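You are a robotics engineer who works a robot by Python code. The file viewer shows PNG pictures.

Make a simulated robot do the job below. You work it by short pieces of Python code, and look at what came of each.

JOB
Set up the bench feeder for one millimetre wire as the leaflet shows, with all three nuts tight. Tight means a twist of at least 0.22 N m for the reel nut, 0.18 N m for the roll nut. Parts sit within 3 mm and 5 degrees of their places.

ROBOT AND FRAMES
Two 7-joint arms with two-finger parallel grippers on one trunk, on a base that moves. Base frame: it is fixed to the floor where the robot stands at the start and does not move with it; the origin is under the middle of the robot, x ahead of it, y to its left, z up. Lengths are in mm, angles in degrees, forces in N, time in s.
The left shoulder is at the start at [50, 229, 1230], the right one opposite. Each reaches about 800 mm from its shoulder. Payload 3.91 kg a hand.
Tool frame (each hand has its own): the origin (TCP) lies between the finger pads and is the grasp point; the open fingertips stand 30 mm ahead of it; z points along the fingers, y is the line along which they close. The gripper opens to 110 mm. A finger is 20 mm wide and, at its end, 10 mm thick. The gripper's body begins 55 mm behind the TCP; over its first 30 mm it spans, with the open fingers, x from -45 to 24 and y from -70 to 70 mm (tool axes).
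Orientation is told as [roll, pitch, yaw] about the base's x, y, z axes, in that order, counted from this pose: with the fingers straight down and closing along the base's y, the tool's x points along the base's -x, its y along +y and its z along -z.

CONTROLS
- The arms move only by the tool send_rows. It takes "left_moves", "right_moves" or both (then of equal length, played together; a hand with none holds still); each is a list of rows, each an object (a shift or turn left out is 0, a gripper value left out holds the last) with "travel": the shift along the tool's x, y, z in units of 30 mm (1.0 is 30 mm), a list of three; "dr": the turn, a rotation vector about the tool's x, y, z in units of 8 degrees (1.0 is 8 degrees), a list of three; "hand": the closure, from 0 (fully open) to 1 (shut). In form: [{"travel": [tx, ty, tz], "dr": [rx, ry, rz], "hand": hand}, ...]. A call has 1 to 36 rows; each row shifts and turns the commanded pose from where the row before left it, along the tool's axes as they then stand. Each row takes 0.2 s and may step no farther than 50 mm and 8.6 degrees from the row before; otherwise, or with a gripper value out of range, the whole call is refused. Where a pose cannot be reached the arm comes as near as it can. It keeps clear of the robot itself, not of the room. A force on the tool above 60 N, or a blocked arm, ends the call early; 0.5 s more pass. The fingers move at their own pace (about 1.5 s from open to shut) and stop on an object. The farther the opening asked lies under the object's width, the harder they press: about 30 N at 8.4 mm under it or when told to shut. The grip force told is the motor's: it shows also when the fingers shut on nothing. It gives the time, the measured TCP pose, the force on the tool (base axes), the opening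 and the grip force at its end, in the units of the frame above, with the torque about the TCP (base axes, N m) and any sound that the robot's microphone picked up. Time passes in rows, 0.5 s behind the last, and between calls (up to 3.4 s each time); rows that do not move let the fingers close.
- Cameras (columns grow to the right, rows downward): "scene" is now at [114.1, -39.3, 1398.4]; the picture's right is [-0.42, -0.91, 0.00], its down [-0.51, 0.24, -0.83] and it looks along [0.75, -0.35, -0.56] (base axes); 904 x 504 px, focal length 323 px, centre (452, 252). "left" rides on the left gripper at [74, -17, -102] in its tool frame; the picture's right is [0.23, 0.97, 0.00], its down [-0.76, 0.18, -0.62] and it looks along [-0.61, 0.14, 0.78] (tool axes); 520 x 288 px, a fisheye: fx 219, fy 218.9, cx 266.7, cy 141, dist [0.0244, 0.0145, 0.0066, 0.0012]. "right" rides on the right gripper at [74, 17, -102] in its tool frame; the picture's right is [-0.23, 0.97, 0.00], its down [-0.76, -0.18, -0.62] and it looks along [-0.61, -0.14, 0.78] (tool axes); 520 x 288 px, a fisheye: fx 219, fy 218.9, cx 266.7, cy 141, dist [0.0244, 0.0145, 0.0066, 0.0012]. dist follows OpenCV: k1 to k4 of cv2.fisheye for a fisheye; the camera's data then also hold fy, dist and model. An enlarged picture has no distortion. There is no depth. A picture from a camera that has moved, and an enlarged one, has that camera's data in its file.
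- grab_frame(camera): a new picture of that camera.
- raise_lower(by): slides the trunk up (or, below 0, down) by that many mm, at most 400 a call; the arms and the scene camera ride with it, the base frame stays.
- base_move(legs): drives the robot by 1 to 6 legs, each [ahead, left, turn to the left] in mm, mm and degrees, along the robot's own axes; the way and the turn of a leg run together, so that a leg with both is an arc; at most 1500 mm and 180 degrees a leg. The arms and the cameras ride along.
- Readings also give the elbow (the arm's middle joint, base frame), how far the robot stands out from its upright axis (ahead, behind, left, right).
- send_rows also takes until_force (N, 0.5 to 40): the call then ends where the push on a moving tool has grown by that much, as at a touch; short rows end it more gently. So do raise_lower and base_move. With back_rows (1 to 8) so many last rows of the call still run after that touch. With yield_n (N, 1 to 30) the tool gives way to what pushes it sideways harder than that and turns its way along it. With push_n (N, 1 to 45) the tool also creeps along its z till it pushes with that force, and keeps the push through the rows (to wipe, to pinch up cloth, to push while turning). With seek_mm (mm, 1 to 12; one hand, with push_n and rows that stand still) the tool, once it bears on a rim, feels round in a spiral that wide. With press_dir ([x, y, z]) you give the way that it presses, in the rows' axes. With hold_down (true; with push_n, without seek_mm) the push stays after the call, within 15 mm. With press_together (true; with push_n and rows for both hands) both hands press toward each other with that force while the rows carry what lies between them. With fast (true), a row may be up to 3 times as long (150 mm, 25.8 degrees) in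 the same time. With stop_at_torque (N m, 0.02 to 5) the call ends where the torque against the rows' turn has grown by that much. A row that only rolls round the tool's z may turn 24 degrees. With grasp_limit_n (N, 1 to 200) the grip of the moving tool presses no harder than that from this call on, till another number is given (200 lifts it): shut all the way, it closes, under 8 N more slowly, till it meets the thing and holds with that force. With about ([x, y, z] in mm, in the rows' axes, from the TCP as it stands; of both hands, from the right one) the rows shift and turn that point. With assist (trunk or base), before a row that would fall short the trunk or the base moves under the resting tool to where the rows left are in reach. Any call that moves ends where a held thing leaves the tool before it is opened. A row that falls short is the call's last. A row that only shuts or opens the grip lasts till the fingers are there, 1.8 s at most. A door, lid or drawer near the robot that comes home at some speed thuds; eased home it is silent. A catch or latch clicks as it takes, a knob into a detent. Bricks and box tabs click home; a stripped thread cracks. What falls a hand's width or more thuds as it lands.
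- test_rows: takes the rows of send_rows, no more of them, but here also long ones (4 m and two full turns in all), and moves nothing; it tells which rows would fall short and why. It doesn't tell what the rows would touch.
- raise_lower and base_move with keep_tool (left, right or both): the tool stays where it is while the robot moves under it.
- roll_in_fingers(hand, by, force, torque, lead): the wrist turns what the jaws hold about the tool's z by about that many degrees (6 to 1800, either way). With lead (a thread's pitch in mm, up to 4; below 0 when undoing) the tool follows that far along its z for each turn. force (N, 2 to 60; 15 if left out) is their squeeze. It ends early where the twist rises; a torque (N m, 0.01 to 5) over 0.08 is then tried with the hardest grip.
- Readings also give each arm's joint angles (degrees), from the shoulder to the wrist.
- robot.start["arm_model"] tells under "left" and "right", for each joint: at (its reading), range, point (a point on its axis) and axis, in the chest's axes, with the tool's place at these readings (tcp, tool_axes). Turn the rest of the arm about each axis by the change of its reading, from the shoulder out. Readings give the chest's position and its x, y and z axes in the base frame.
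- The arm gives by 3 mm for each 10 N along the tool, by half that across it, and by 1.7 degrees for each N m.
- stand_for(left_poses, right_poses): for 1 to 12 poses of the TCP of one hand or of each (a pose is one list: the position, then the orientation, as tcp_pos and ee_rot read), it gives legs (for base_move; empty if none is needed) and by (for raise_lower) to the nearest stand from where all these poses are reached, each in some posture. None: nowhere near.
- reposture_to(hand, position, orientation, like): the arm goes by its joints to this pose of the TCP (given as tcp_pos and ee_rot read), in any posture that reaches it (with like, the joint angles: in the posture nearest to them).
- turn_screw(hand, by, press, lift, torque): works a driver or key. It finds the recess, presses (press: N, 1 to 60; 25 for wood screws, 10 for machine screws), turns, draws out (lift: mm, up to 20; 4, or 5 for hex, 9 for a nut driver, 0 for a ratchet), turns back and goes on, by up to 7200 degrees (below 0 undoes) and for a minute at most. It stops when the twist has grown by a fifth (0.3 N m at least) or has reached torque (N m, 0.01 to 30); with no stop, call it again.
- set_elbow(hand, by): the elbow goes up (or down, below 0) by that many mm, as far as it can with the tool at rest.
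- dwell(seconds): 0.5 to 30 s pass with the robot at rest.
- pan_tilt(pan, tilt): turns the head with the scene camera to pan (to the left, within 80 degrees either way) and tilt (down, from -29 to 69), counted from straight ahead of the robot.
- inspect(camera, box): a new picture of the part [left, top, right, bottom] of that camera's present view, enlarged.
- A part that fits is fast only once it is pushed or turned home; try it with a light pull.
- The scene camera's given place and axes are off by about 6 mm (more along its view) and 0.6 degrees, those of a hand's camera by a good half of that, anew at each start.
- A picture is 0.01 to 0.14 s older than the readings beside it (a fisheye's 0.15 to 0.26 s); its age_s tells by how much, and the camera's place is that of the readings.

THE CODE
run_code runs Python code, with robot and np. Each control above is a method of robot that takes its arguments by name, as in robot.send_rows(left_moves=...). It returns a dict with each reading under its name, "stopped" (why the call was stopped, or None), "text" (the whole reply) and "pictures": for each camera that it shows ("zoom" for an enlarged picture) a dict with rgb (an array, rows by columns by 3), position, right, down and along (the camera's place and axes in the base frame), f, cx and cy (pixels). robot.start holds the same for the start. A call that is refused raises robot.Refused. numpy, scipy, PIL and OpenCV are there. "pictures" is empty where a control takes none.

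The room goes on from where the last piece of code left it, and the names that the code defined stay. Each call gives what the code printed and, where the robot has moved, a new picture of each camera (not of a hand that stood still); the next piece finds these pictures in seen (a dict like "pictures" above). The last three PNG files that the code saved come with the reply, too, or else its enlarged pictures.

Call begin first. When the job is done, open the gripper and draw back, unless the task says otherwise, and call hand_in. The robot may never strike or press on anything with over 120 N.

Request:
begin()

```text
The code runs in /workdir/runs/start0.
clock: 0.0
left_tcp_pos: [417.2, 27.3, 1157.1]
left_ee_rot: [0.0, 0.1, 0.1]
left_wrist_force: [-0.1, 0.3, -0.7]
left_wrist_torque: [0.02, 0.0, 0.0]
left_finger_gap: 110.0
left_gripper_force: 0.1
left_joint angles: [108.4, 20.0, -90.8, 97.2, -72.2, 93.2, -102.3]
left_elbow: [333.4, 316.7, 1325.8]
right_tcp_pos: [353.5, -455.0, 1249.5]
right_ee_rot: [0.0, 0.0, 0.0]
right_wrist_force: [-0.3, 0.1, -0.3]
right_wrist_torque: [0.01, 0.03, -0.01]
right_finger_gap: 109.9
right_gripper_force: 0.0
right_joint angles: [104.5, -12.0, 66.5, 97.3, 71.1, 113.5, 87.7]
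right_elbow: [346.6, -182.3, 1314.0]
trunk travel left (down, up): [-450.0, 53.0]
robot x, y, heading: [-0.2, -2.7, -0.1]
stands out: [461.0, 295.0, 369.0, 526.0]
chest position: [0.1, -0.6, 1230.1]
chest axes: [[1.0, 0.0, 0.0], [0.0, 1.0, 0.0], [0.0, 0.0, 1.0]]
head pan, tilt: [-24.9, 34.0]
at 0 s; pictures: scene, right, left
```

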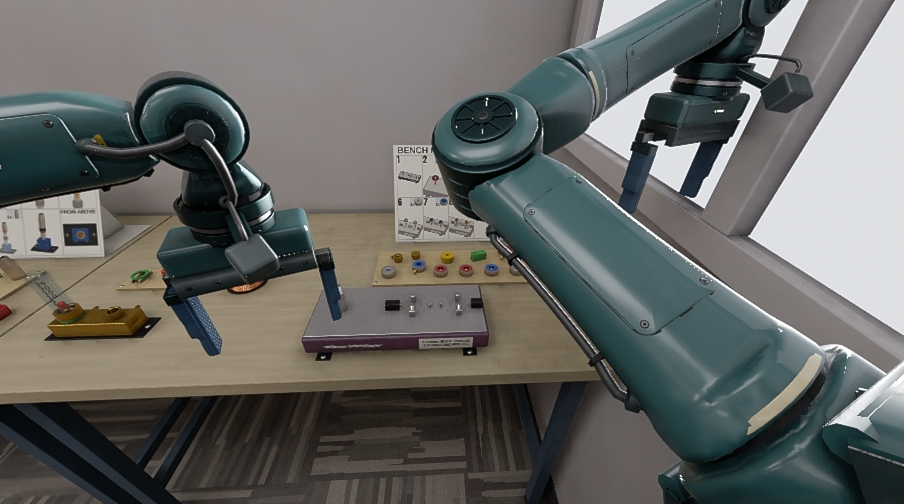

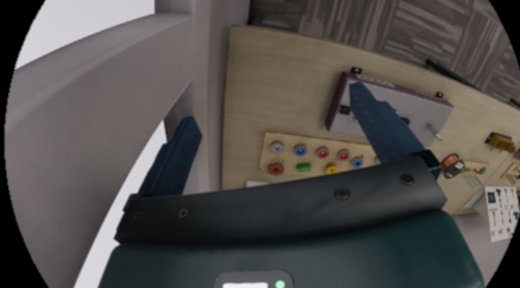

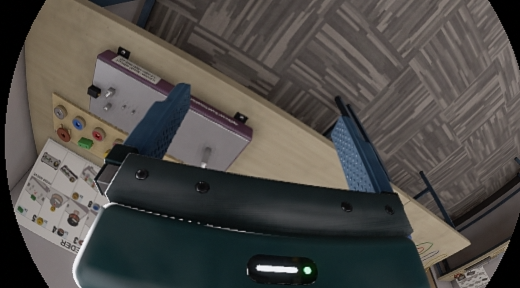

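```python
print(robot.start.keys())
print(robot.start['text'])
print(robot.start['arm_model'])
for k,v in robot.start['pictures'].items():
    print(k,{a:b for a,b in v.items() if a!='rgb'})
r=robot.inspect(camera='scene',box=[370,135,530,295])
r=robot.inspect(camera='scene',box=[290,230,530,370])
r=robot.inspect(camera='scene',box=[0,180,300,360])
```

```text
dict_keys(['stopped', 'text', 'clock', 'left_tcp_pos', 'left_ee_rot', 'left_wrist_force', 'left_wrist_torque', 'left_finger_gap', 'left_gripper_force', 'left_joint angles', 'left_elbow', 'right_tcp_pos', 'right_ee_rot', 'right_wrist_force', 'right_wrist_torque', 'right_finger_gap', 'right_gripper_force', 'right_joint angles', 'right_elbow', 'trunk travel left (down, up)', 'robot x, y, heading', 'stands out', 'chest position', 'chest axes', 'head pan, tilt', 'pictures', 'arm_model'])
clock: 0.0
left_tcp_pos: [417.2, 27.3, 1157.1]
left_ee_rot: [0.0, 0.1, 0.1]
left_wrist_force: [-0.1, 0.3, -0.7]
left_wrist_torque: [0.02, 0.0, 0.0]
left_finger_gap: 110.0
left_gripper_force: 0.1
left_joint angles: [108.4, 20.0, -90.8, 97.2, -72.2, 93.2, -102.3]
left_elbow: [333.4, 316.7, 1325.8]
right_tcp_pos: [353.5, -455.0, 1249.5]
right_ee_rot: [0.0, 0.0, 0.0]
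right_wrist_force: [-0.3, 0.1, -0.3]
right_wrist_torque: [0.01, 0.03, -0.01]
right_finger_gap: 109.9
right_gripper_force: 0.0
right_joint angles: [104.5, -12.0, 66.5, 97.3, 71.1, 113.5, 87.7]
right_elbow: [346.6, -182.3, 1314.0]
trunk travel left (down, up): [-450.0, 53.0]
robot x, y, heading: [-0.2, -2.7, -0.1]
stands out: [461.0, 295.0, 369.0, 526.0]
chest position: [0.1, -0.6, 1230.1]
chest axes: [[1.0, 0.0, 0.0], [0.0, 1.0, 0.0], [0.0, 0.0, 1.0]]
head pan, tilt: [-24.9, 34.0]
{'left': {'at': [108.37, 19.96, -90.78, 97.2, -72.19, 93.21, -102.28], 'range': [[-66.0, 170.0], [-23.0, 147.0], [-147.0, 147.0], [2.0, 144.0], [-164.0, 164.0], [-115.0, 115.0], [-172.0, 172.0]], 'point': [[50.0, 164.6, 0.0], [50.0, 229.0, 0.0], [133.0, 260.7, 27.5], [333.1, 316.0, 93.7], [372.2, 226.8, 105.3], [415.8, 27.9, 116.8], [415.8, 27.9, 61.8]], 'axis': [[0.0, -1.0, 0.0], [-0.3151, 0.0, 0.949], [-0.892, -0.3414, -0.2962], [0.3107, 0.0128, -0.9504], [-0.2139, 0.9752, -0.0567], [0.9768, 0.2142, 0.0003], [-0.0004, 0.0006, 1.0]], 'slides': [False, False, False, False, False, False, False], 'tcp': [415.9, 27.8, -73.2], 'tool_axes': [[-1.0, -0.0016, -0.0004], [-0.0016, 1.0, -0.0006], [0.0004, -0.0006, -1.0]]}, 'right': {'at': [104.48, -11.99, 66.53, 97.32, 71.06, 113.48, 87.73], 'range': [[-66.0, 170.0], [-23.0, 147.0], [-147.0, 147.0], [2.0, 144.0], [-164.0, 164.0], [-115.0, 115.0], [-172.0, 172.0]], 'point': [[50.0, -164.6, 0.0], [50.0, -229.0, 0.0], [138.1, -209.7, 22.8], [345.3, -182.5, 84.5], [360.8, -268.7, 128.7], [353.4, -455.6, 210.1], [353.4, -455.6, 155.1]], 'axis': [[0.0, -1.0, 0.0], [0.2501, 0.0, -0.9682], [0.9471, 0.2078, 0.2447], [0.3096, -0.3896, -0.8674], [-0.0363, -0.9164, 0.3986], [0.9992, -0.0396, 0.0001], [0.0001, -0.0003, -1.0]], 'slides': [False, False, False, False, False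, False, False], 'tcp': [353.4, -455.7, 20.1], 'tool_axes': [[-1.0, -0.0001, -0.0001], [-0.0001, 1.0, -0.0003], [0.0001, -0.0003, -1.0]]}}
scene {'position': array([ 114.1,  -39.3, 1398.4]), 'right': array([-0.4204, -0.9073,  0.    ]), 'down': array([-0.5076,  0.2352, -0.8288]), 'along': array([ 0.752 , -0.3485, -0.5595]), 'f': 322.7, 'cx': 452.0, 'cy': 252.0, 'age_s': 0.05}
right {'position': array([ 279. , -439.2, 1351.1]), 'right': array([ 0.2286,  0.9736, -0.0015]), 'down': array([ 0.7623, -0.1779,  0.6223]), 'along': array([ 0.6056, -0.1435, -0.7828]), 'f': 219.0, 'cx': 266.7, 'cy': 141.0, 'fy': 218.9, 'dist': array([0.0244, 0.0145, 0.0066, 0.0012]), 'model': 'fisheye', 'age_s': 0.223}
left {'position': array([ 342.4,   12.1, 1259.2]), 'right': array([-2.293e-01,  9.734e-01,  2.000e-04]), 'down': array([0.7616, 0.1793, 0.6226]), 'along': array([ 0.606 ,  0.143 , -0.7825]), 'f': 219.0, 'cx': 266.7, 'cy': 141.0, 'fy': 218.9, 'dist': array([0.0244, 0.0145, 0.0066, 0.0012]), 'model': 'fisheye', 'age_s': 0.186}
at 0 s; pictures: 002_zoom.png, 003_zoom.png, 004_zoom.png
```

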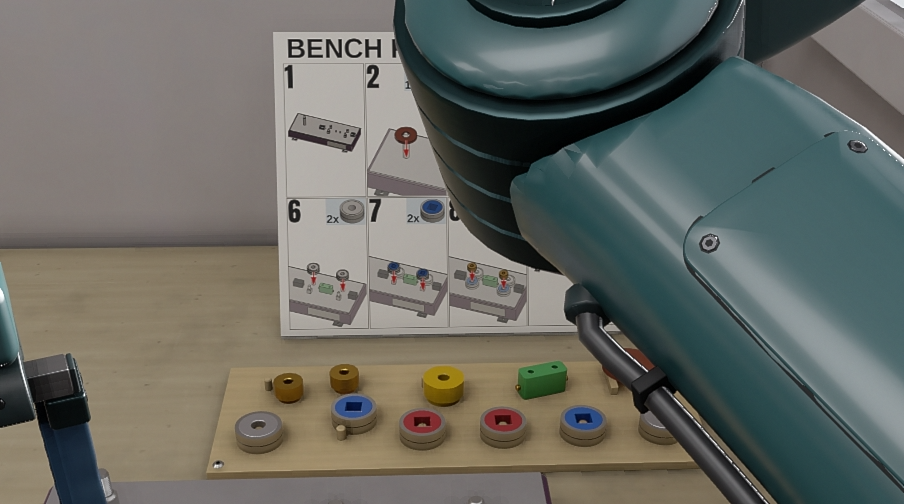

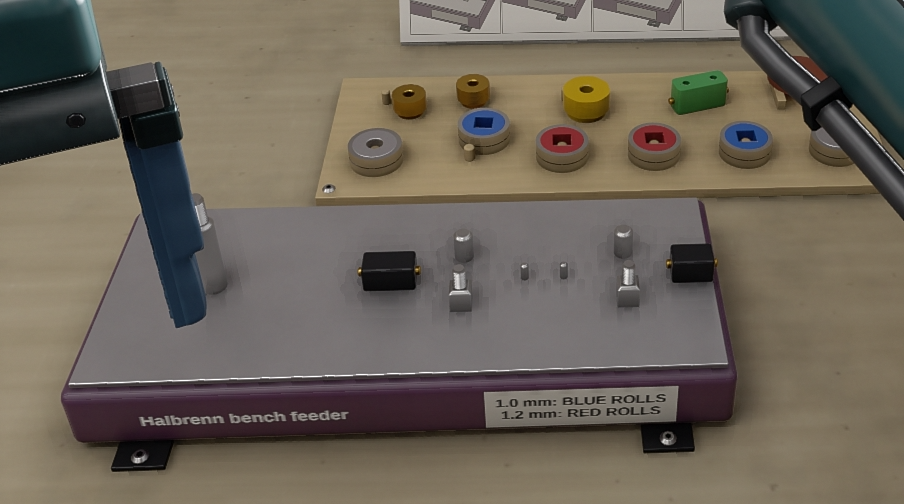

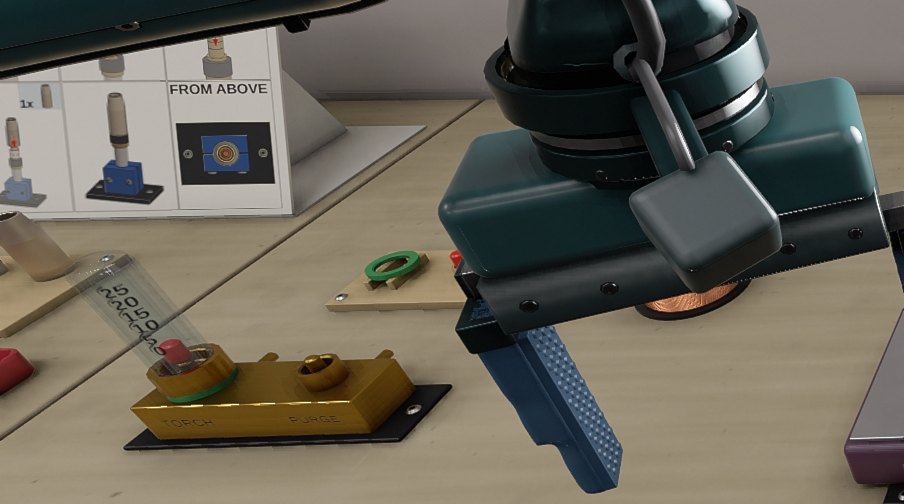

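```python
import numpy as np, cv2
from scipy.spatial.transform import Rotation as Rot
from PIL import Image
np.set_printoptions(precision=2,suppress=True)
R0=np.diag([-1.,1.,-1.])
def rpy2R(rpy): return Rot.from_euler('xyz',rpy,degrees=True).as_matrix()@R0
def R2rpy(R): return Rot.from_matrix(R@R0.T).as_euler('xyz',degrees=True)
S={'last':robot.start}
def upd(r):
    if 'left_tcp_pos' in r: S['last']=r
    return r
def pose(h):
    r=S['last']; return np.array(r[h+'_tcp_pos'],float), rpy2R(r[h+'_ee_rot'])
def mkrows(p0,Ra,p1,Rb,step=40,astep=8,hand=None,n=None):
    p0=np.array(p0,float);p1=np.array(p1,float)
    rv=Rot.from_matrix(Ra.T@Rb).as_rotvec()
    if n is None: n=max(1,int(np.ceil(np.linalg.norm(p1-p0)/step)),int(np.ceil(np.degrees(np.linalg.norm(rv))/astep)))
    rows=[];R=Ra.copy()
    for i in range(n):
        row={'travel':list(map(float,R.T@((p1-p0)/n)/30)),'dr':list(map(float,np.degrees(rv/n)/8))}
        if hand is not None: row['hand']=float(hand)
        rows.append(row)
        R=R@Rot.from_rotvec(rv/n).as_matrix()
    return rows
def brief(r,h=None):
    for hh in ([h] if h else ['left','right']):
        print(hh,'pos',r[hh+'_tcp_pos'],'rot',r[hh+'_ee_rot'],'F',r[hh+'_wrist_force'],'T',r[hh+'_wrist_torque'],'gap',r[hh+'_finger_gap'],'gf',r[hh+'_gripper_force'],'J',r[hh+'_joint angles'],'elb',r[hh+'_elbow'])
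    print('  stopped:',r['stopped'],'t',r['clock'],'chest',r['chest position'])
    extra=[l for l in r['text'].split('\n') if not l.split(':')[0] in r]
    if extra: print('  ',extra)
def move(h,p=None,rpy=None,R=None,step=40,astep=8,hand=None,test=False,quiet=False,**kw):
    p0,Ra=pose(h)
    if p is None: p=p0
    Rb=R if R is not None else (rpy2R(rpy) if rpy is not None else Ra)
    rows=mkrows(p0,Ra,p,Rb,step,astep,hand)
    if test:
        r=robot.test_rows(**{h+'_moves':rows}); print(r['text']); return r
    for i in range(0,len(rows),36):
        r=upd(robot.send_rows(**{h+'_moves':rows[i:i+36]},**kw))
        if r['stopped']: break
    if not quiet: brief(r,h)
    return r
def ray(cam,u,v):
    x=(u-cam['cx'])/cam['f']; y=(v-cam['cy'])/cam.get('fy',cam['f'])
    if cam.get('model')=='fisheye':
        td=np.hypot(x,y); k=cam['dist']; t=td
        for _ in range(20): t=td/(1+k[0]*t**2+k[1]*t**4+k[2]*t**6+k[3]*t**8)
        s=np.sin(t)/max(td,1e-9); d=np.array([x*s,y*s,np.cos(t)])
    else: d=np.array([x,y,1.])
    d=d[0]*np.array(cam['right'])+d[1]*np.array(cam['down'])+d[2]*np.array(cam['along'])
    return np.array(cam['position'],float),d/np.linalg.norm(d)
def atz(cam,u,v,z):
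    o,d=ray(cam,u,v); return o+d*(z-o[2])/d[2]
def proj(cam,P):
    q=np.array(P,float)-cam['position']; x,y,z=q@cam['right'],q@cam['down'],q@cam['along']
    if cam.get('model')=='fisheye':
        r=np.hypot(x,y); t=np.arctan2(r,z); k=cam['dist']; td=t*(1+k[0]*t**2+k[1]*t**4+k[2]*t**6+k[3]*t**8)
        return np.array([cam['cx']+cam['f']*td*x/r, cam['cy']+cam['fy']*td*y/r])
    return np.array([cam['cx']+cam['f']*x/z,cam['cy']+cam.get('fy',cam['f'])*y/z])
def tri(obs):
    A=np.zeros((3,3));b=np.zeros(3);L=[]
    for cam,u,v in obs:
        o,d=ray(cam,u,v);M=np.eye(3)-np.outer(d,d);A+=M;b+=M@o;L.append((o,M))
    P=np.linalg.solve(A,b); return P,[round(float(np.linalg.norm(M@(P-o))),2) for o,M in L]
sc=robot.start['pictures']['scene']; rc=robot.start['pictures']['right']; lc=robot.start['pictures']['left']
print(tri([(sc,470,351),(rc,356,70),(lc,123,51)]))
print(tri([(sc,323,356),(rc,440,94),(lc,242,118)]))
print(tri([(sc,389,270),(rc,376,162)]))
move('left',[380,260,1200],test=True)
move('right',[330,-430,1150],test=True)
```

```text
(array([ 497.78, -261.3 ,  848.72]), [3.14, 1.31, 2.91])
(array([607.84,  18.73, 854.16]), [3.33, 1.62, 1.84])
(array([ 845.44, -183.02,  848.26]), [0.29, 0.29])
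every row is in reach
every row is in reach
at 0 s; pictures: scene
```

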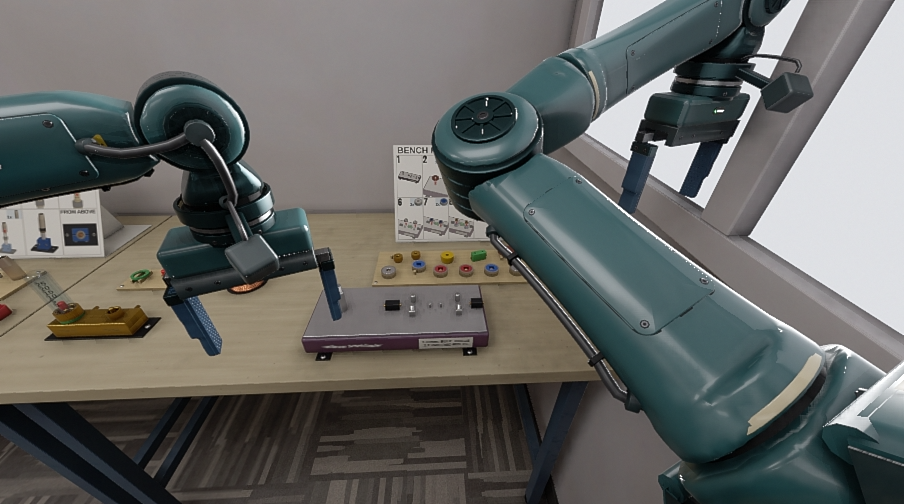

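```python
print(atz(rc,232,27,848),atz(rc,222,180,848), atz(sc,590,372,848), atz(sc,0,393,848))
move('left',[330,330,1180])
r=upd(robot.set_elbow(hand='right',by=-200)); brief(r)
```

```text
[ 335.89 -532.52  848.  ] [ 802.99 -724.39  848.  ] [ 357.34 -451.    848.  ] [782.4  572.89 848.  ]
left pos [328.3, 328.2, 1177.4] rot [-0.2, -0.1, -0.1] F [-0.2, 0.0, -0.3] T [-0.03, 0.0, 0.03] gap 110.0 gf 0.1 J [110.4, 77.9, -83.8, 122.9, -71.4, 109.1, -131.5] elb [126.7, 526.3, 1264.0]
  stopped: None t 2.1 chest [-0.1, -0.1, 1231.3]
left pos [330.6, 328.4, 1178.8] rot [0.0, -0.1, 0.1] F [0.6, -0.1, -0.5] T [-0.04, 0.01, -0.03] gap 110.0 gf 0.1 J [110.6, 77.5, -83.7, 122.7, -71.2, 109.4, -131.2] elb [132.4, 525.3, 1263.7]
right pos [353.6, -455.1, 1249.5] rot [0.0, 0.0, 0.0] F [0.8, -0.1, 0.6] T [-0.02, -0.01, 0.03] gap 109.9 gf 0.1 J [103.2, -11.4, 64.9, 97.3, 72.0, 114.9, 87.2] elb [347.3, -183.6, 1310.8]
  stopped: None t 2.7 chest [1.8, 0.1, 1229.3]
at 3 s; pictures: scene, left
```

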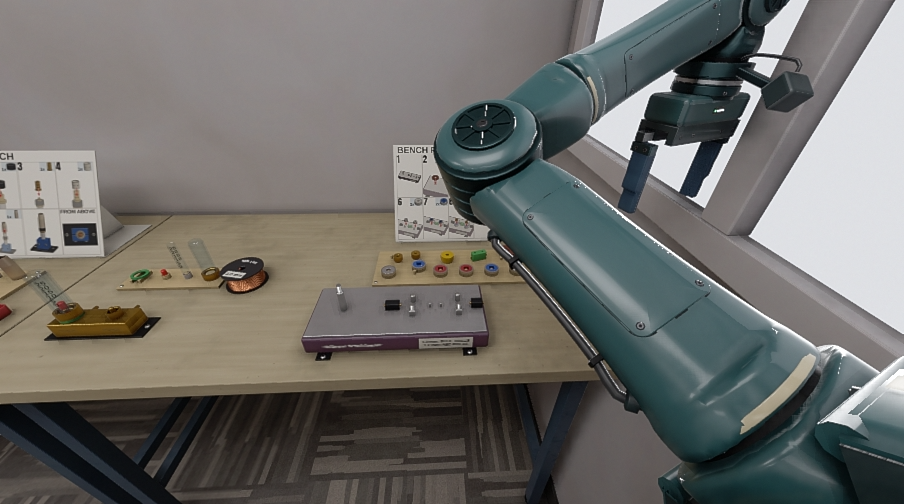

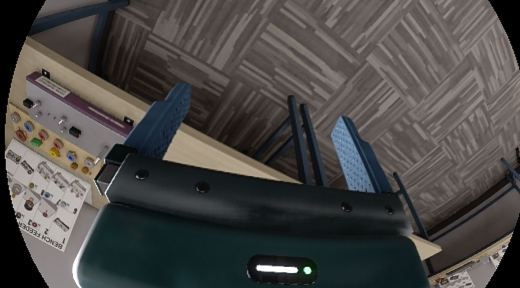

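```python
move('right',[350,-370,1200])
move('right',[340,-320,1040])
r=upd(robot.set_elbow(hand='right',by=-100)); brief(r)
```

```text
right pos [349.7, -369.5, 1199.6] rot [-0.2, 0.0, 0.0] F [0.5, -0.1, -0.3] T [0.02, 0.03, 0.0] gap 109.9 gf 0.1 J [153.2, -21.1, 130.3, 113.9, 36.6, 67.5, 120.6] elb [194.4, -131.9, 1487.3]
  stopped: None t 5.2 chest [-0.7, 0.6, 1230.7]
right pos [339.5, -321.7, 1039.6] rot [-0.1, 0.0, 0.0] F [0.4, -0.4, 0.2] T [0.01, 0.0, -0.01] gap 109.9 gf 0.0 J [141.0, -19.2, 146.8, 128.0, 58.6, 40.8, 111.2] elb [247.7, -138.7, 1448.1]
  stopped: None t 6.7 chest [-0.4, -0.3, 1229.5]
left pos [330.5, 328.7, 1178.9] rot [0.0, -0.1, 0.1] F [-0.9, -0.7, -0.7] T [0.02, -0.03, -0.01] gap 110.0 gf 0.2 J [114.7, 77.6, -88.3, 122.7, -70.8, 108.5, -131.5] elb [125.9, 528.2, 1267.4]
right pos [339.3, -321.7, 1039.7] rot [0.0, 0.1, -0.1] F [-0.1, -0.5, -0.4] T [-0.02, 0.02, 0.03] gap 109.9 gf 0.0 J [141.1, -19.2, 146.8, 128.0, 58.6, 40.8, 111.2] elb [247.7, -138.7, 1448.1]
  stopped: None t 7.1 chest [-0.4, -0.4, 1229.5]
at 7 s; pictures: scene, right
```

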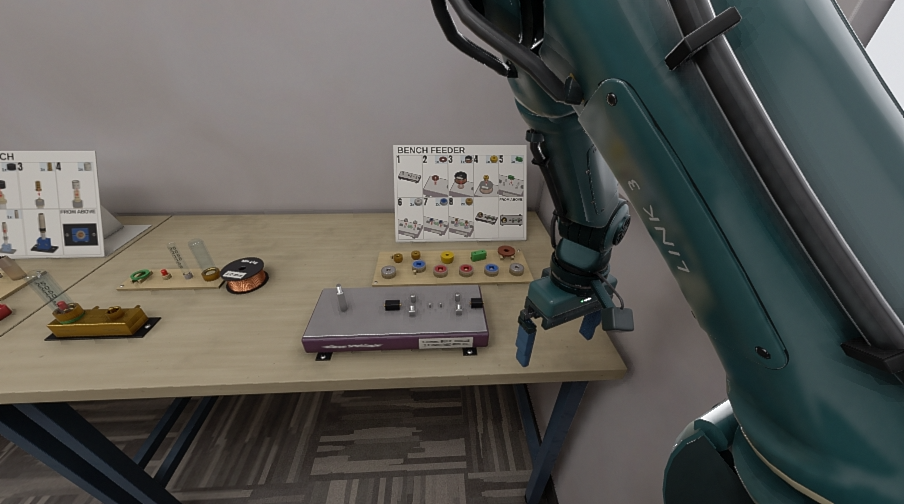

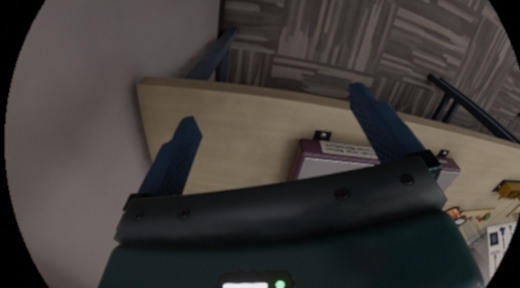

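```python
r=robot.inspect(camera='scene',box=[385,140,535,245])
r=robot.inspect(camera='scene',box=[370,235,540,295])
r=robot.inspect(camera='scene',box=[110,230,280,305])
```

```text
at 7 s; pictures: 015_zoom.png, 016_zoom.png, 017_zoom.png
```

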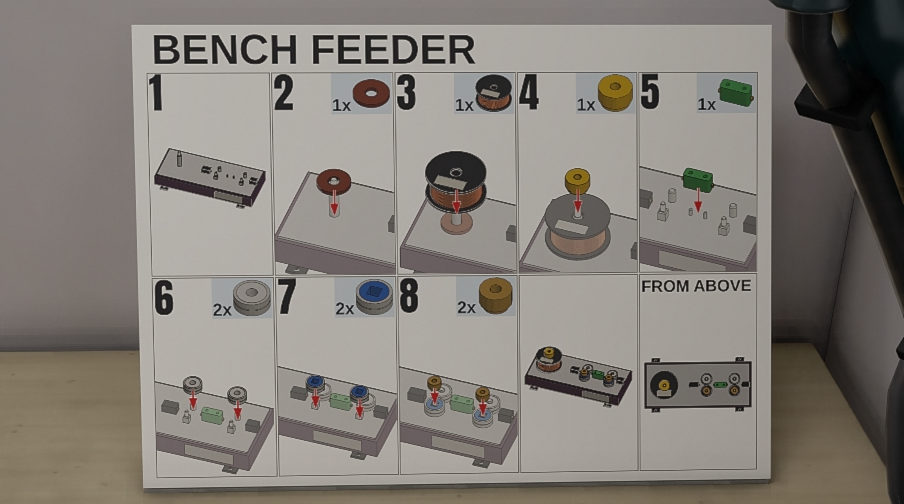

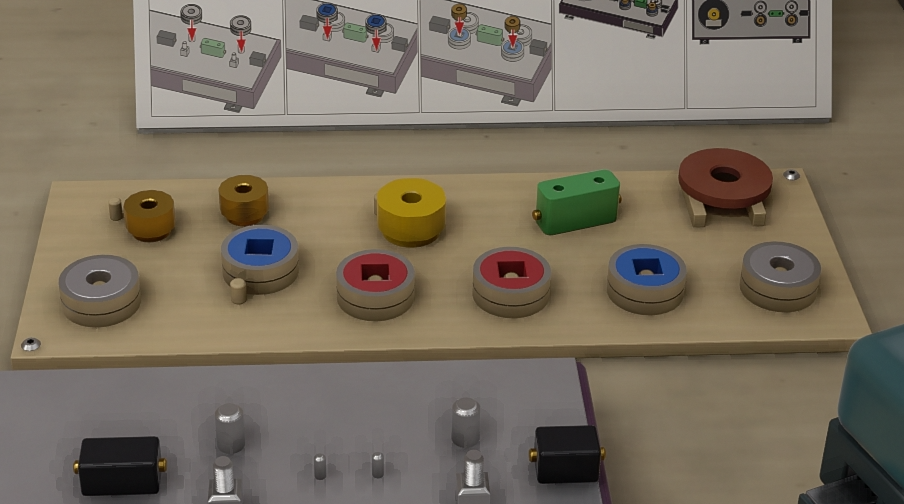

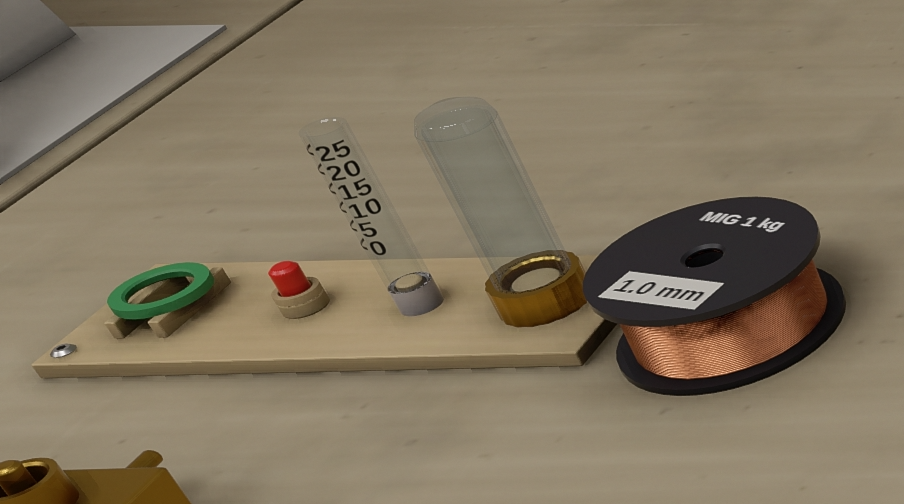

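```python
sc=seen['scene']
th=np.radians(-22.5)
def uv(P,th=th): 
    c,s=np.cos(th),np.sin(th); return np.array([c*P[0]+s*P[1],-s*P[0]+c*P[1],P[2]])
for n,(u,v,z) in dict(cornerR=(627,371,848),edgeL=(0,393,848),backR=(536,212,848),backL=(172,215,848),footR=(470,351,850),footL=(323,356,850),reel=(242,267,895),washer=(506,250,870),grey1=(389,270,865),grey2=(516,267,865),ynut=(447,256,870),green=(478,254,870),leafL=(396,241,848),leafR=(526,240,848),spindle=(342,311,888),stud1=(412,316,888),stud2=(459,314,888)).items():
    P=atz(sc,u,v,z); print(n,P,uv(P))
r=upd(robot.pan_tilt(pan=-20,tilt=69))
```

```text
cornerR [ 328.37 -518.72  848.  ] [ 501.88 -353.57  848.  ]
edgeL [782.32 572.92 848.  ] [503.52 828.69 848.  ]
backR [ 964.26 -778.9   848.  ] [1188.93 -350.61  848.  ]
backL [1506.53  448.79  848.  ] [1220.11  991.15  848.  ]
footR [ 500.09 -259.51  850.  ] [561.34 -48.38 850.  ]
footL [615.92  20.5  850.  ] [561.19 254.64 850.  ]
reel [957.51 173.65 895.  ] [818.17 526.85 895.  ]
washer [ 766.82 -517.48  870.  ] [ 906.48 -184.64  870.  ]
grey1 [ 823.62 -178.55  865.  ] [829.26 150.23 865.  ]
grey2 [ 689.41 -500.77  865.  ] [ 828.57 -198.83  865.  ]
ynut [ 811.69 -346.65  870.  ] [882.56  -9.64 870.  ]
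green [ 783.19 -432.37  870.  ] [889.03 -99.75 870.  ]
leafL [ 986.73 -245.45  848.  ] [1005.55  150.84  848.  ]
leafR [ 816.29 -627.74  848.  ] [ 994.38 -267.57  848.  ]
spindle [690.11 -36.49 888.  ] [651.54 230.38 888.  ]
stud1 [ 610.05 -172.73  888.  ] [629.71  73.88 888.  ]
stud2 [ 572.35 -268.55  888.  ] [631.55 -29.08 888.  ]
at 9 s; pictures: scene
```

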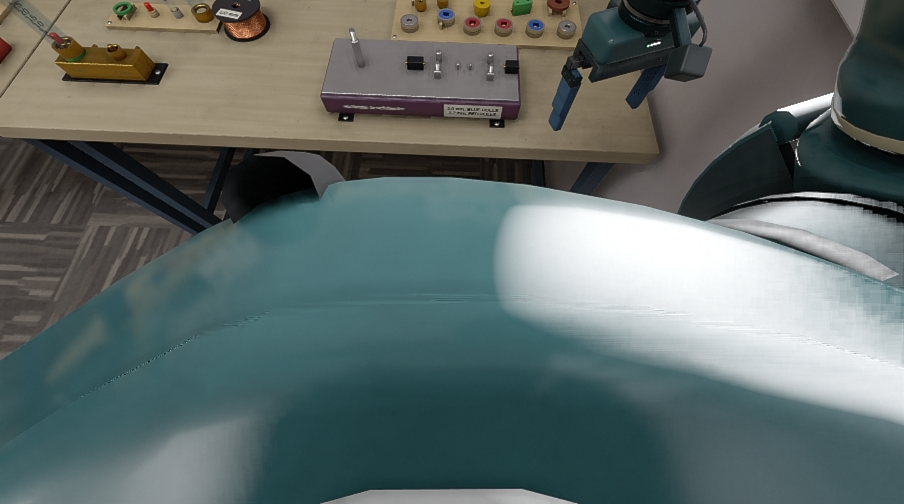

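```python
r=upd(robot.pan_tilt(pan=-22,tilt=36))
move('left',[400,250,1050],rpy=[0,45,0],test=True)
move('left',[400,250,1050],rpy=[0,45,0])
print(robot.stand_for(left_poses=[[767,-517,870,0,0,-22],[690,-36,900,0,0,-22],[572,-268,900,0,0,-22],[823,-178,870,0,0,-22]])['text'])
```

```text
every row is in reach
left pos [397.8, 252.3, 1052.3] rot [0.2, 45.3, 0.3] F [0.3, -0.8, -0.3] T [0.0, 0.05, 0.0] gap 110.0 gf 0.1 J [99.9, 40.9, -113.2, 82.4, -51.9, 110.5, -139.8] elb [295.5, 420.0, 1260.0]
  stopped: None t 11.5 chest [-0.6, -0.1, 1227.5]
legs: [[225.0, -150.0, 0.0], [0.0, 0.0, -60.0]]
by: -100.0
at 11 s; pictures: scene, left
```

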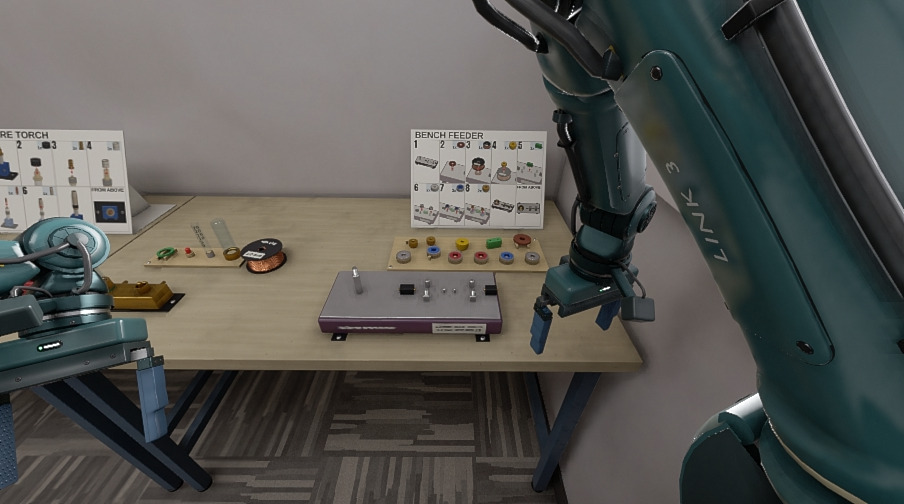

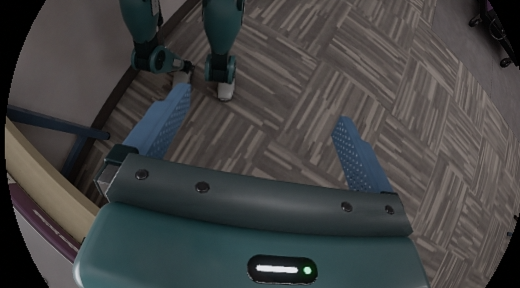

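```python
move('left',[380,260,1020],rpy=[0,75,40],test=True)
r=move('left',[380,260,1020],rpy=[0,75,40])
print(r['text'])
```

```text
every row is in reach
left pos [381.2, 260.7, 1017.9] rot [-1.2, 74.9, 38.6] F [0.1, -0.1, 0.1] T [0.0, 0.0, -0.03] gap 110.0 gf 0.0 J [83.8, 49.7, -112.1, 70.6, -22.7, 108.2, -125.5] elb [261.6, 454.7, 1197.2]
  stopped: None t 13.4 chest [-0.8, 0.4, 1230.0]
clock: 13.4
left_tcp_pos: [381.2, 260.7, 1017.9]
left_ee_rot: [-1.2, 74.9, 38.6]
left_wrist_force: [0.1, -0.1, 0.1]
left_wrist_torque: [0.0, 0.0, -0.03]
left_finger_gap: 110.0
left_gripper_force: 0.0
left_joint angles: [83.8, 49.7, -112.1, 70.6, -22.7, 108.2, -125.5]
left_elbow: [261.6, 454.7, 1197.2]
right_tcp_pos: [339.3, -321.8, 1039.8]
right_ee_rot: [0.0, 0.1, -0.1]
right_wrist_force: [0.5, 0.6, 1.0]
right_wrist_torque: [0.0, 0.0, 0.03]
right_finger_gap: 109.9
right_gripper_force: 0.1
right_joint angles: [140.8, -19.5, 146.6, 128.0, 59.0, 41.1, 110.8]
right_elbow: [251.1, -139.2, 1446.0]
left joints allow a turn about the tool's z of: [50.0, -310.0]
trunk travel left (down, up): [-450.0, 53.0]
robot x, y, heading: [-0.2, -2.7, -0.1]
stands out: [576.0, 295.0, 520.0, 392.0]
chest position: [-0.8, 0.4, 1230.0]
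chest axes: [[1.0, 0.0, 0.0], [0.0, 1.0, 0.0], [0.0, 0.0, 1.0]]
head pan, tilt: [-22.0, 36.0]
at 13 s; pictures: scene, left
```

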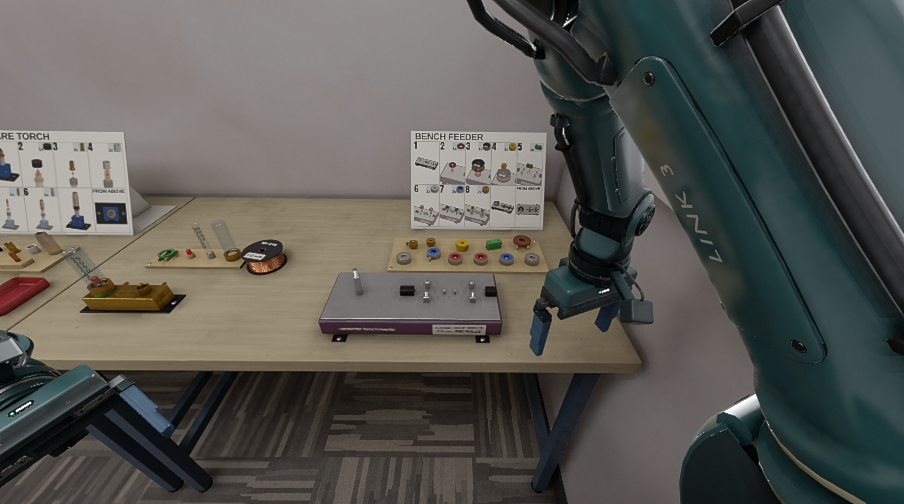

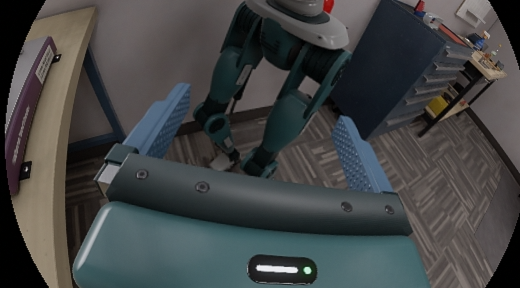

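```python
AM=robot.start['arm_model']
def fk(h,q):
    m=AM[h]; R=np.eye(3); t=np.zeros(3); pts=[]
    for i in range(7):
        a=np.array(m['axis'][i]);a=a/np.linalg.norm(a);p=np.array(m['point'][i])
        pts.append(R@p+t)
        Ri=Rot.from_rotvec(a*np.radians(q[i]-m['at'][i])).as_matrix()
        t=t+R@(p-Ri@p); R=R@Ri
    return R@np.array(m['tcp'])+t, R@np.array(m['tool_axes']).T, np.array(pts)
r=S['last']
for h in ['left','right']:
    p,R,pts=fk(h,r[h+'_joint angles']); print(p+r['chest position'],R2rpy(R),r[h+'_tcp_pos'],pts[3]+r['chest position'])
for q in [[0,0,0,2,0,0,0],[0,5,0,20,0,0,0],[-15,5,0,35,0,20,0],[-15,5,0,35,0,-20,0],[-15,5,0,35,90,0,0],[-20,5,0,50,0,30,90]]:
    p,R,pts=fk('right',q); print(q,p,R2rpy(R),pts[3],pts[5])
```

```text
[ 379.9   261.14 1017.28] [-1.02 74.95 38.76] [381.2, 260.7, 1017.9] [ 261.79  453.81 1199.32]
[ 338.28 -321.12 1039.62] [-0.04 -0.    0.13] [339.3, -321.8, 1039.8] [ 249.06 -135.44 1448.82]
[0, 0, 0, 2, 0, 0, 0] [  67.01 -229.12 -800.45] [ 0.   -1.99  0.01] [  69.99 -229.04 -310.01] [  60.4  -229.08 -610.57]
[0, 5, 0, 20, 0, 0, 0] [ 218.71 -296.87 -774.4 ] [ -5.32 -19.91   1.83] [  69.99 -256.06 -308.82] [ 153.75 -281.27 -596.53]
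[-15, 5, 0, 35, 0, 20, 0] [ 195.61 -288.06 -736.5 ] [ -6.29 -39.77   5.34] [ -10.62 -256.06 -303.48] [  73.39 -278.52 -591.34]
[-15, 5, 0, 35, 0, -20, 0] [  73.55 -294.57 -780.66] [-4.83  0.06  1.3 ] [ -10.62 -256.06 -303.48] [  73.39 -278.52 -591.34]
[-15, 5, 0, 35, 90, 0, 0] [ 138.57 -291.96 -769.3 ] [ 19.95  -4.83 -88.69] [ -10.62 -256.06 -303.48] [  73.48 -278.42 -591.32]
[-20, 5, 0, 50, 0, 30, 90] [ 260.62 -277.09 -661.12] [ 59.92  -4.7  -88.28] [ -36.84 -256.06 -297.04] [  96.07 -274.25 -566.17]
at 13 s; pictures: none, as the robot has not moved
```

```python
sc=seen['scene']; lc1=seen['left']
print('wall floor',uv(atz(sc,553,460,0)),uv(atz(sc,562,500,0)))
print('leg R foot',uv(atz(sc,541,488,0)),'leg L foot',uv(atz(sc,175,488,0)),uv(atz(sc,203,488,0)))
print('wall base left cam',uv(atz(lc1,150,133,0)),uv(atz(lc1,265,108,0)), 'cabinet',uv(atz(lc1,335,105,0)),uv(atz(lc1,367,138,0)))
print(lc1['position'])
move('left',[200,380,1020],rpy=[0,100,80],test=True)
r=robot.inspect(camera='left',box=[150,0,400,140])
```

```text
wall floor [ 662.6  -376.81   -0.  ] [ 533.76 -377.49    0.  ]
leg R foot [ 569.53 -310.23    0.  ] leg L foot [ 557.81 1031.14    0.  ] [558.7  928.52  -0.  ]
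wall base left cam [ 442.47 -461.77    0.  ] [-369.94 -477.39    0.  ] cabinet [-995.33 -387.93    0.  ] [-1077.52    -8.24     0.  ]
[ 452.6  298.7 1114.6]
every row is in reach
at 13 s; pictures: scene, 029_zoom.png
```

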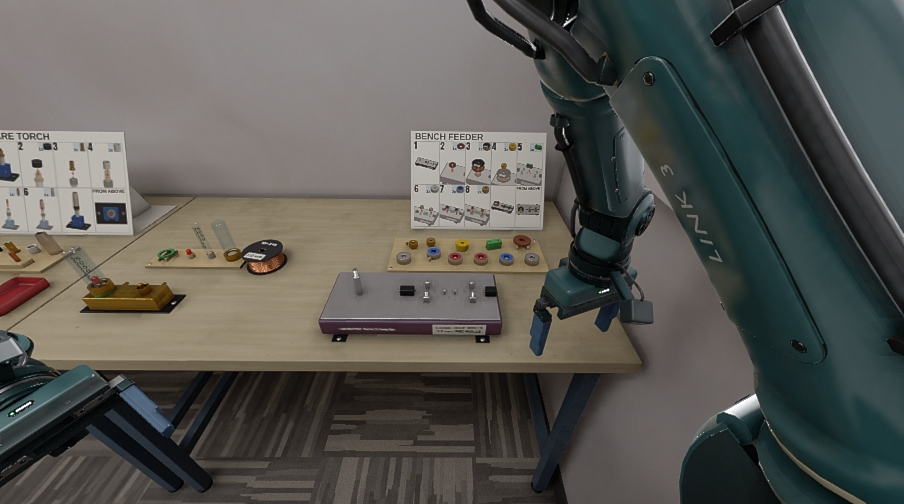

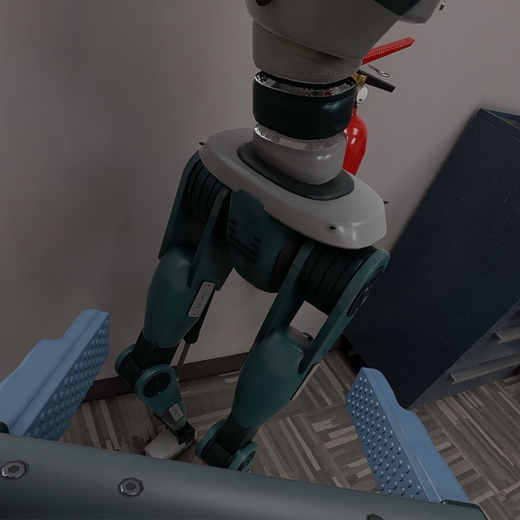

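```python
z=r['pictures']['zoom']
print('wall',uv(atz(z,85,403,0)),uv(atz(z,245,372,0)))
def nearaxis(cam,u,v,xy=(0,0)):
    o,d=ray(cam,u,v); t=((np.array(xy)-o[:2])@d[:2])/(d[:2]@d[:2]); return o+t*d
for px in [(297,170),(303,100),(305,50)]: print(nearaxis(z,*px))
zz=nearaxis(z,297,170)[2]-15
for px in [(203,150),(385,215),(260,195),(345,232)]: print(atz(z,*px,zz))
def atx(cam,u,v,y):
    o,d=ray(cam,u,v); return o+d*(y-o[1])/d[1]
print('knee L',atx(z,205,450,130),'thigh L',atx(z,250,370,130),'kneeR',atx(z,120,365,-130))
for q in [[-25,3,0,20,0,0,0],[-25,3,0,20,0,0,90],[-25,3,0,20,0,0,-90],[-30,3,0,30,0,0,0]]:
    p,R,pts=fk('right',q); print(q,p,R2rpy(R),pts[3],pts[5])
```

```text
wall [ 282.49 -384.93    0.  ] [-373.19 -381.12    0.  ]
[-12.92  21.72 945.23]
[  -4.14    6.47 1013.37]
[   2.73   -4.06 1052.5 ]
[ 49.06 -91.12 930.23]
[-77.53 137.71 930.23]
[ 66.55  29.31 930.23]
[ 28.18 135.92 930.23]
knee L [184.72 130.   563.44] thigh L [126.7  130.   740.37] kneeR [ 174.79 -130.    546.59]
[-25, 3, 0, 20, 0, 0, 0] [-125.17 -269.8  -774.86] [-2.72  5.03  1.04] [ -62.71 -245.27 -289.03] [-108.69 -260.42 -585.81]
[-25, 3, 0, 20, 0, 0, 90] [-125.22 -269.73 -774.86] [ -5.04  -2.71 -88.72] [ -62.71 -245.27 -289.03] [-108.69 -260.42 -585.81]
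[-25, 3, 0, 20, 0, 0, -90] [-125.1  -269.76 -774.87] [ 5.04  2.71 91.28] [ -62.71 -245.27 -289.03] [-108.69 -260.42 -585.81]
[-30, 3, 0, 30, 0, 0, 0] [-107.27 -268.08 -767.62] [-2.59  0.04  1.51] [ -87.47 -245.27 -278.1 ] [-107.36 -259.43 -577.82]
at 13 s; pictures: none, as the robot has not moved
```

```python
move('left',[380,230,1120],rpy=[0,0,0])
r=upd(robot.base_move(legs=[[80,240,0],[0,0,-22.5]])); brief(r); print(r['robot x, y, heading'],r['stands out'])
def chest():
    r=S['last']; return np.array(r['chest position']),np.array(r['chest axes']).T
print(chest())
```

```text
left pos [380.9, 229.7, 1120.4] rot [0.0, -0.3, 0.2] F [0.5, -0.5, 0.4] T [0.0, 0.01, -0.01] gap 110.0 gf 0.1 J [118.7, 57.4, -107.5, 120.2, -73.7, 88.6, -119.6] elb [214.1, 480.0, 1309.8]
  stopped: None t 16.1 chest [-0.5, 0.0, 1229.7]
left pos [516.9, 311.0, 1120.1] rot [0.1, 0.0, -21.2] F [-0.1, -0.2, -0.8] T [0.01, 0.05, 0.03] gap 110.0 gf 0.1 J [118.6, 57.4, -107.5, 120.2, -73.5, 88.6, -119.5] elb [451.9, 605.5, 1308.5]
right pos [278.8, -186.6, 1040.1] rot [0.0, 0.0, -21.4] F [0.1, 0.7, 0.1] T [-0.01, 0.02, -0.01] gap 109.9 gf 0.0 J [141.0, -19.6, 146.5, 128.0, 58.9, 41.3, 110.9] elb [262.6, 19.2, 1448.3]
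  stopped: None t 20.0 chest [81.1, 237.4, 1228.1]
[80.1, 237.1, -21.3] [426.0, 295.0, 546.0, 391.0]
(array([  81.1,  237.4, 1228.1]), array([[ 0.93,  0.37,  0.  ],
       [-0.37,  0.93,  0.  ],
       [ 0.  , -0.  ,  1.  ]]))
at 20 s; pictures: scene, right, left
```

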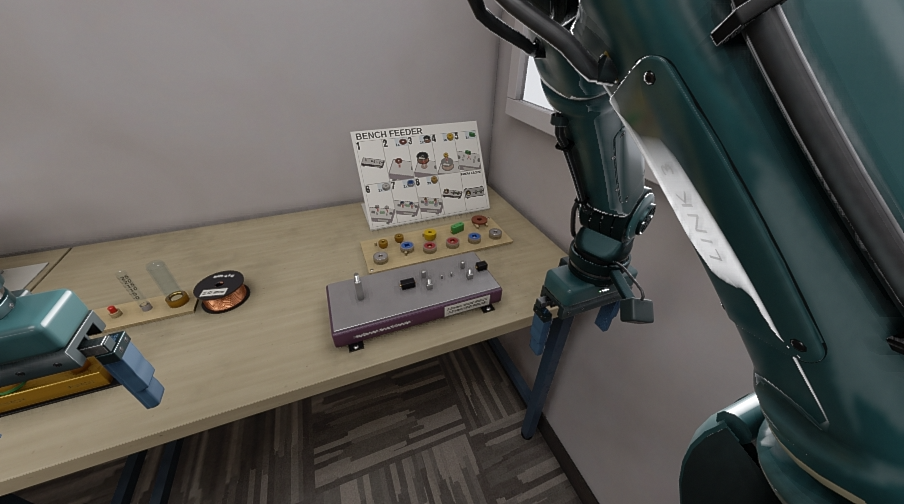

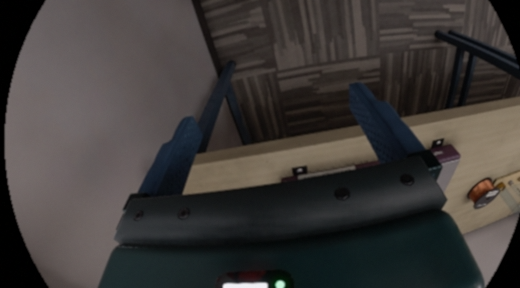

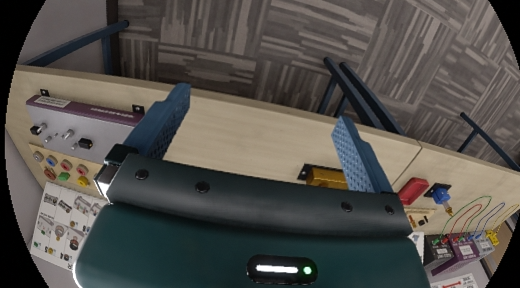

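```python
r=upd(robot.base_move(legs=[[-120,20,0]]))
c,C=chest()
q=[-25,3,0,30,0,0,-90]
p,R,pts=fk('right',q)
try:
    r=upd(robot.reposture_to(hand='right',position=list(map(float,c+C@p)),orientation=list(map(float,R2rpy(C@R))),like=q)); brief(r); print(r['stands out'])
except robot.Refused as e: print('refused',e)
```

```text
refused it found no way there; nothing moved
at 22 s; pictures: scene, right, left
```

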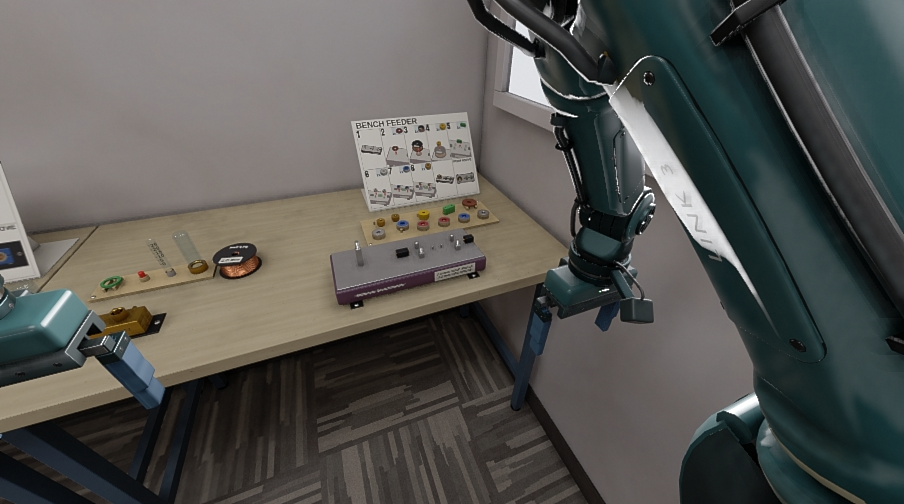

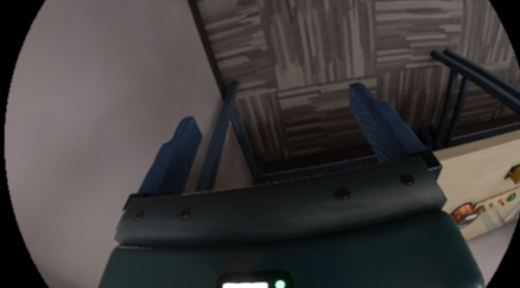

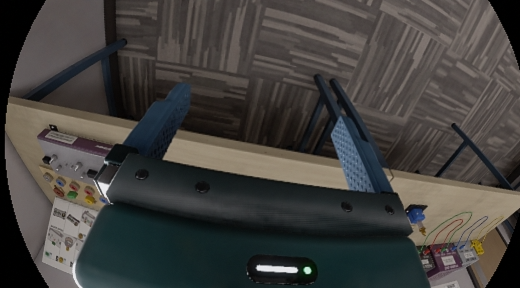

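```python
c,C=chest()
def rob(p): 
    c,C=chest(); return np.array([c[0],c[1],0])+C@np.array(p,float)
hd=S['last']['robot x, y, heading'][2]
move('right',rob([300,-350,560]),rpy=[0,0,hd],test=True)
r=move('right',rob([300,-350,560]),rpy=[0,0,hd]); print(r['stands out'])
```

```text
every row is in reach
right pos [127.9, -138.2, 563.8] rot [0.0, 0.1, -21.6] F [-1.4, 0.1, 1.2] T [-0.02, -0.01, 0.01] gap 109.9 gf 0.0 J [45.9, -9.5, 129.1, 58.4, 121.7, 34.8, 97.8] elb [150.8, 20.8, 1007.2]
  stopped: None t 24.8 chest [-24.0, 299.4, 1229.6]
[426.0, 295.0, 546.0, 422.0]
at 25 s; pictures: scene, right
```

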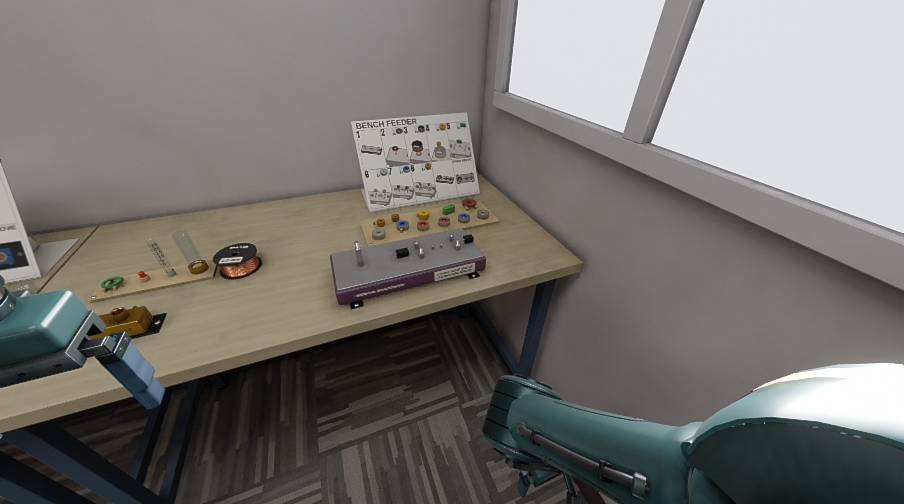

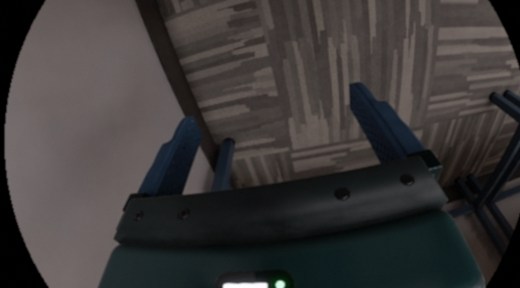

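```python
c,C=chest()
done=False
for q in [[-25,4,0,25,0,0,-90],[-25,4,0,25,0,0,90],[-25,4,0,25,90,0,0],[-10,4,0,20,90,0,0],[-10,6,60,15,90,0,90]]:
    p,R,pts=fk('right',q)
    try:
        r=upd(robot.reposture_to(hand='right',position=list(map(float,c+C@p)),orientation=list(map(float,R2rpy(C@R))),like=q)); brief(r); print(r['stands out']); break
    except robot.Refused as e: print(q,'refused',e)
```

```text
[-25, 4, 0, 25, 0, 0, -90] refused it found no way there; nothing moved
[-25, 4, 0, 25, 0, 0, 90] refused it found no way there; nothing moved
[-25, 4, 0, 25, 90, 0, 0] refused it found no way there; nothing moved
[-10, 4, 0, 20, 90, 0, 0] refused it found no way there; nothing moved
left pos [413.3, 374.0, 1119.7] rot [0.1, 0.0, -21.2] F [0.1, 0.5, -1.2] T [-0.01, 0.0, 0.02] gap 110.0 gf 0.1 J [118.7, 57.4, -107.5, 120.2, -73.5, 88.7, -119.6] elb [352.8, 666.9, 1314.0]
right pos [-198.2, -84.6, 457.0] rot [12.1, 15.0, 102.4] F [0.1, 0.1, 0.9] T [0.0, 0.01, -0.05] gap 109.9 gf 0.0 J [-9.1, 5.3, 69.2, 15.3, 89.3, -1.4, 81.2] elb [-115.9, 38.4, 925.5]
  stopped: None t 27.5 chest [-23.8, 299.5, 1229.1]
[426.0, 295.0, 546.0, 474.0]
at 28 s; pictures: scene, right
```

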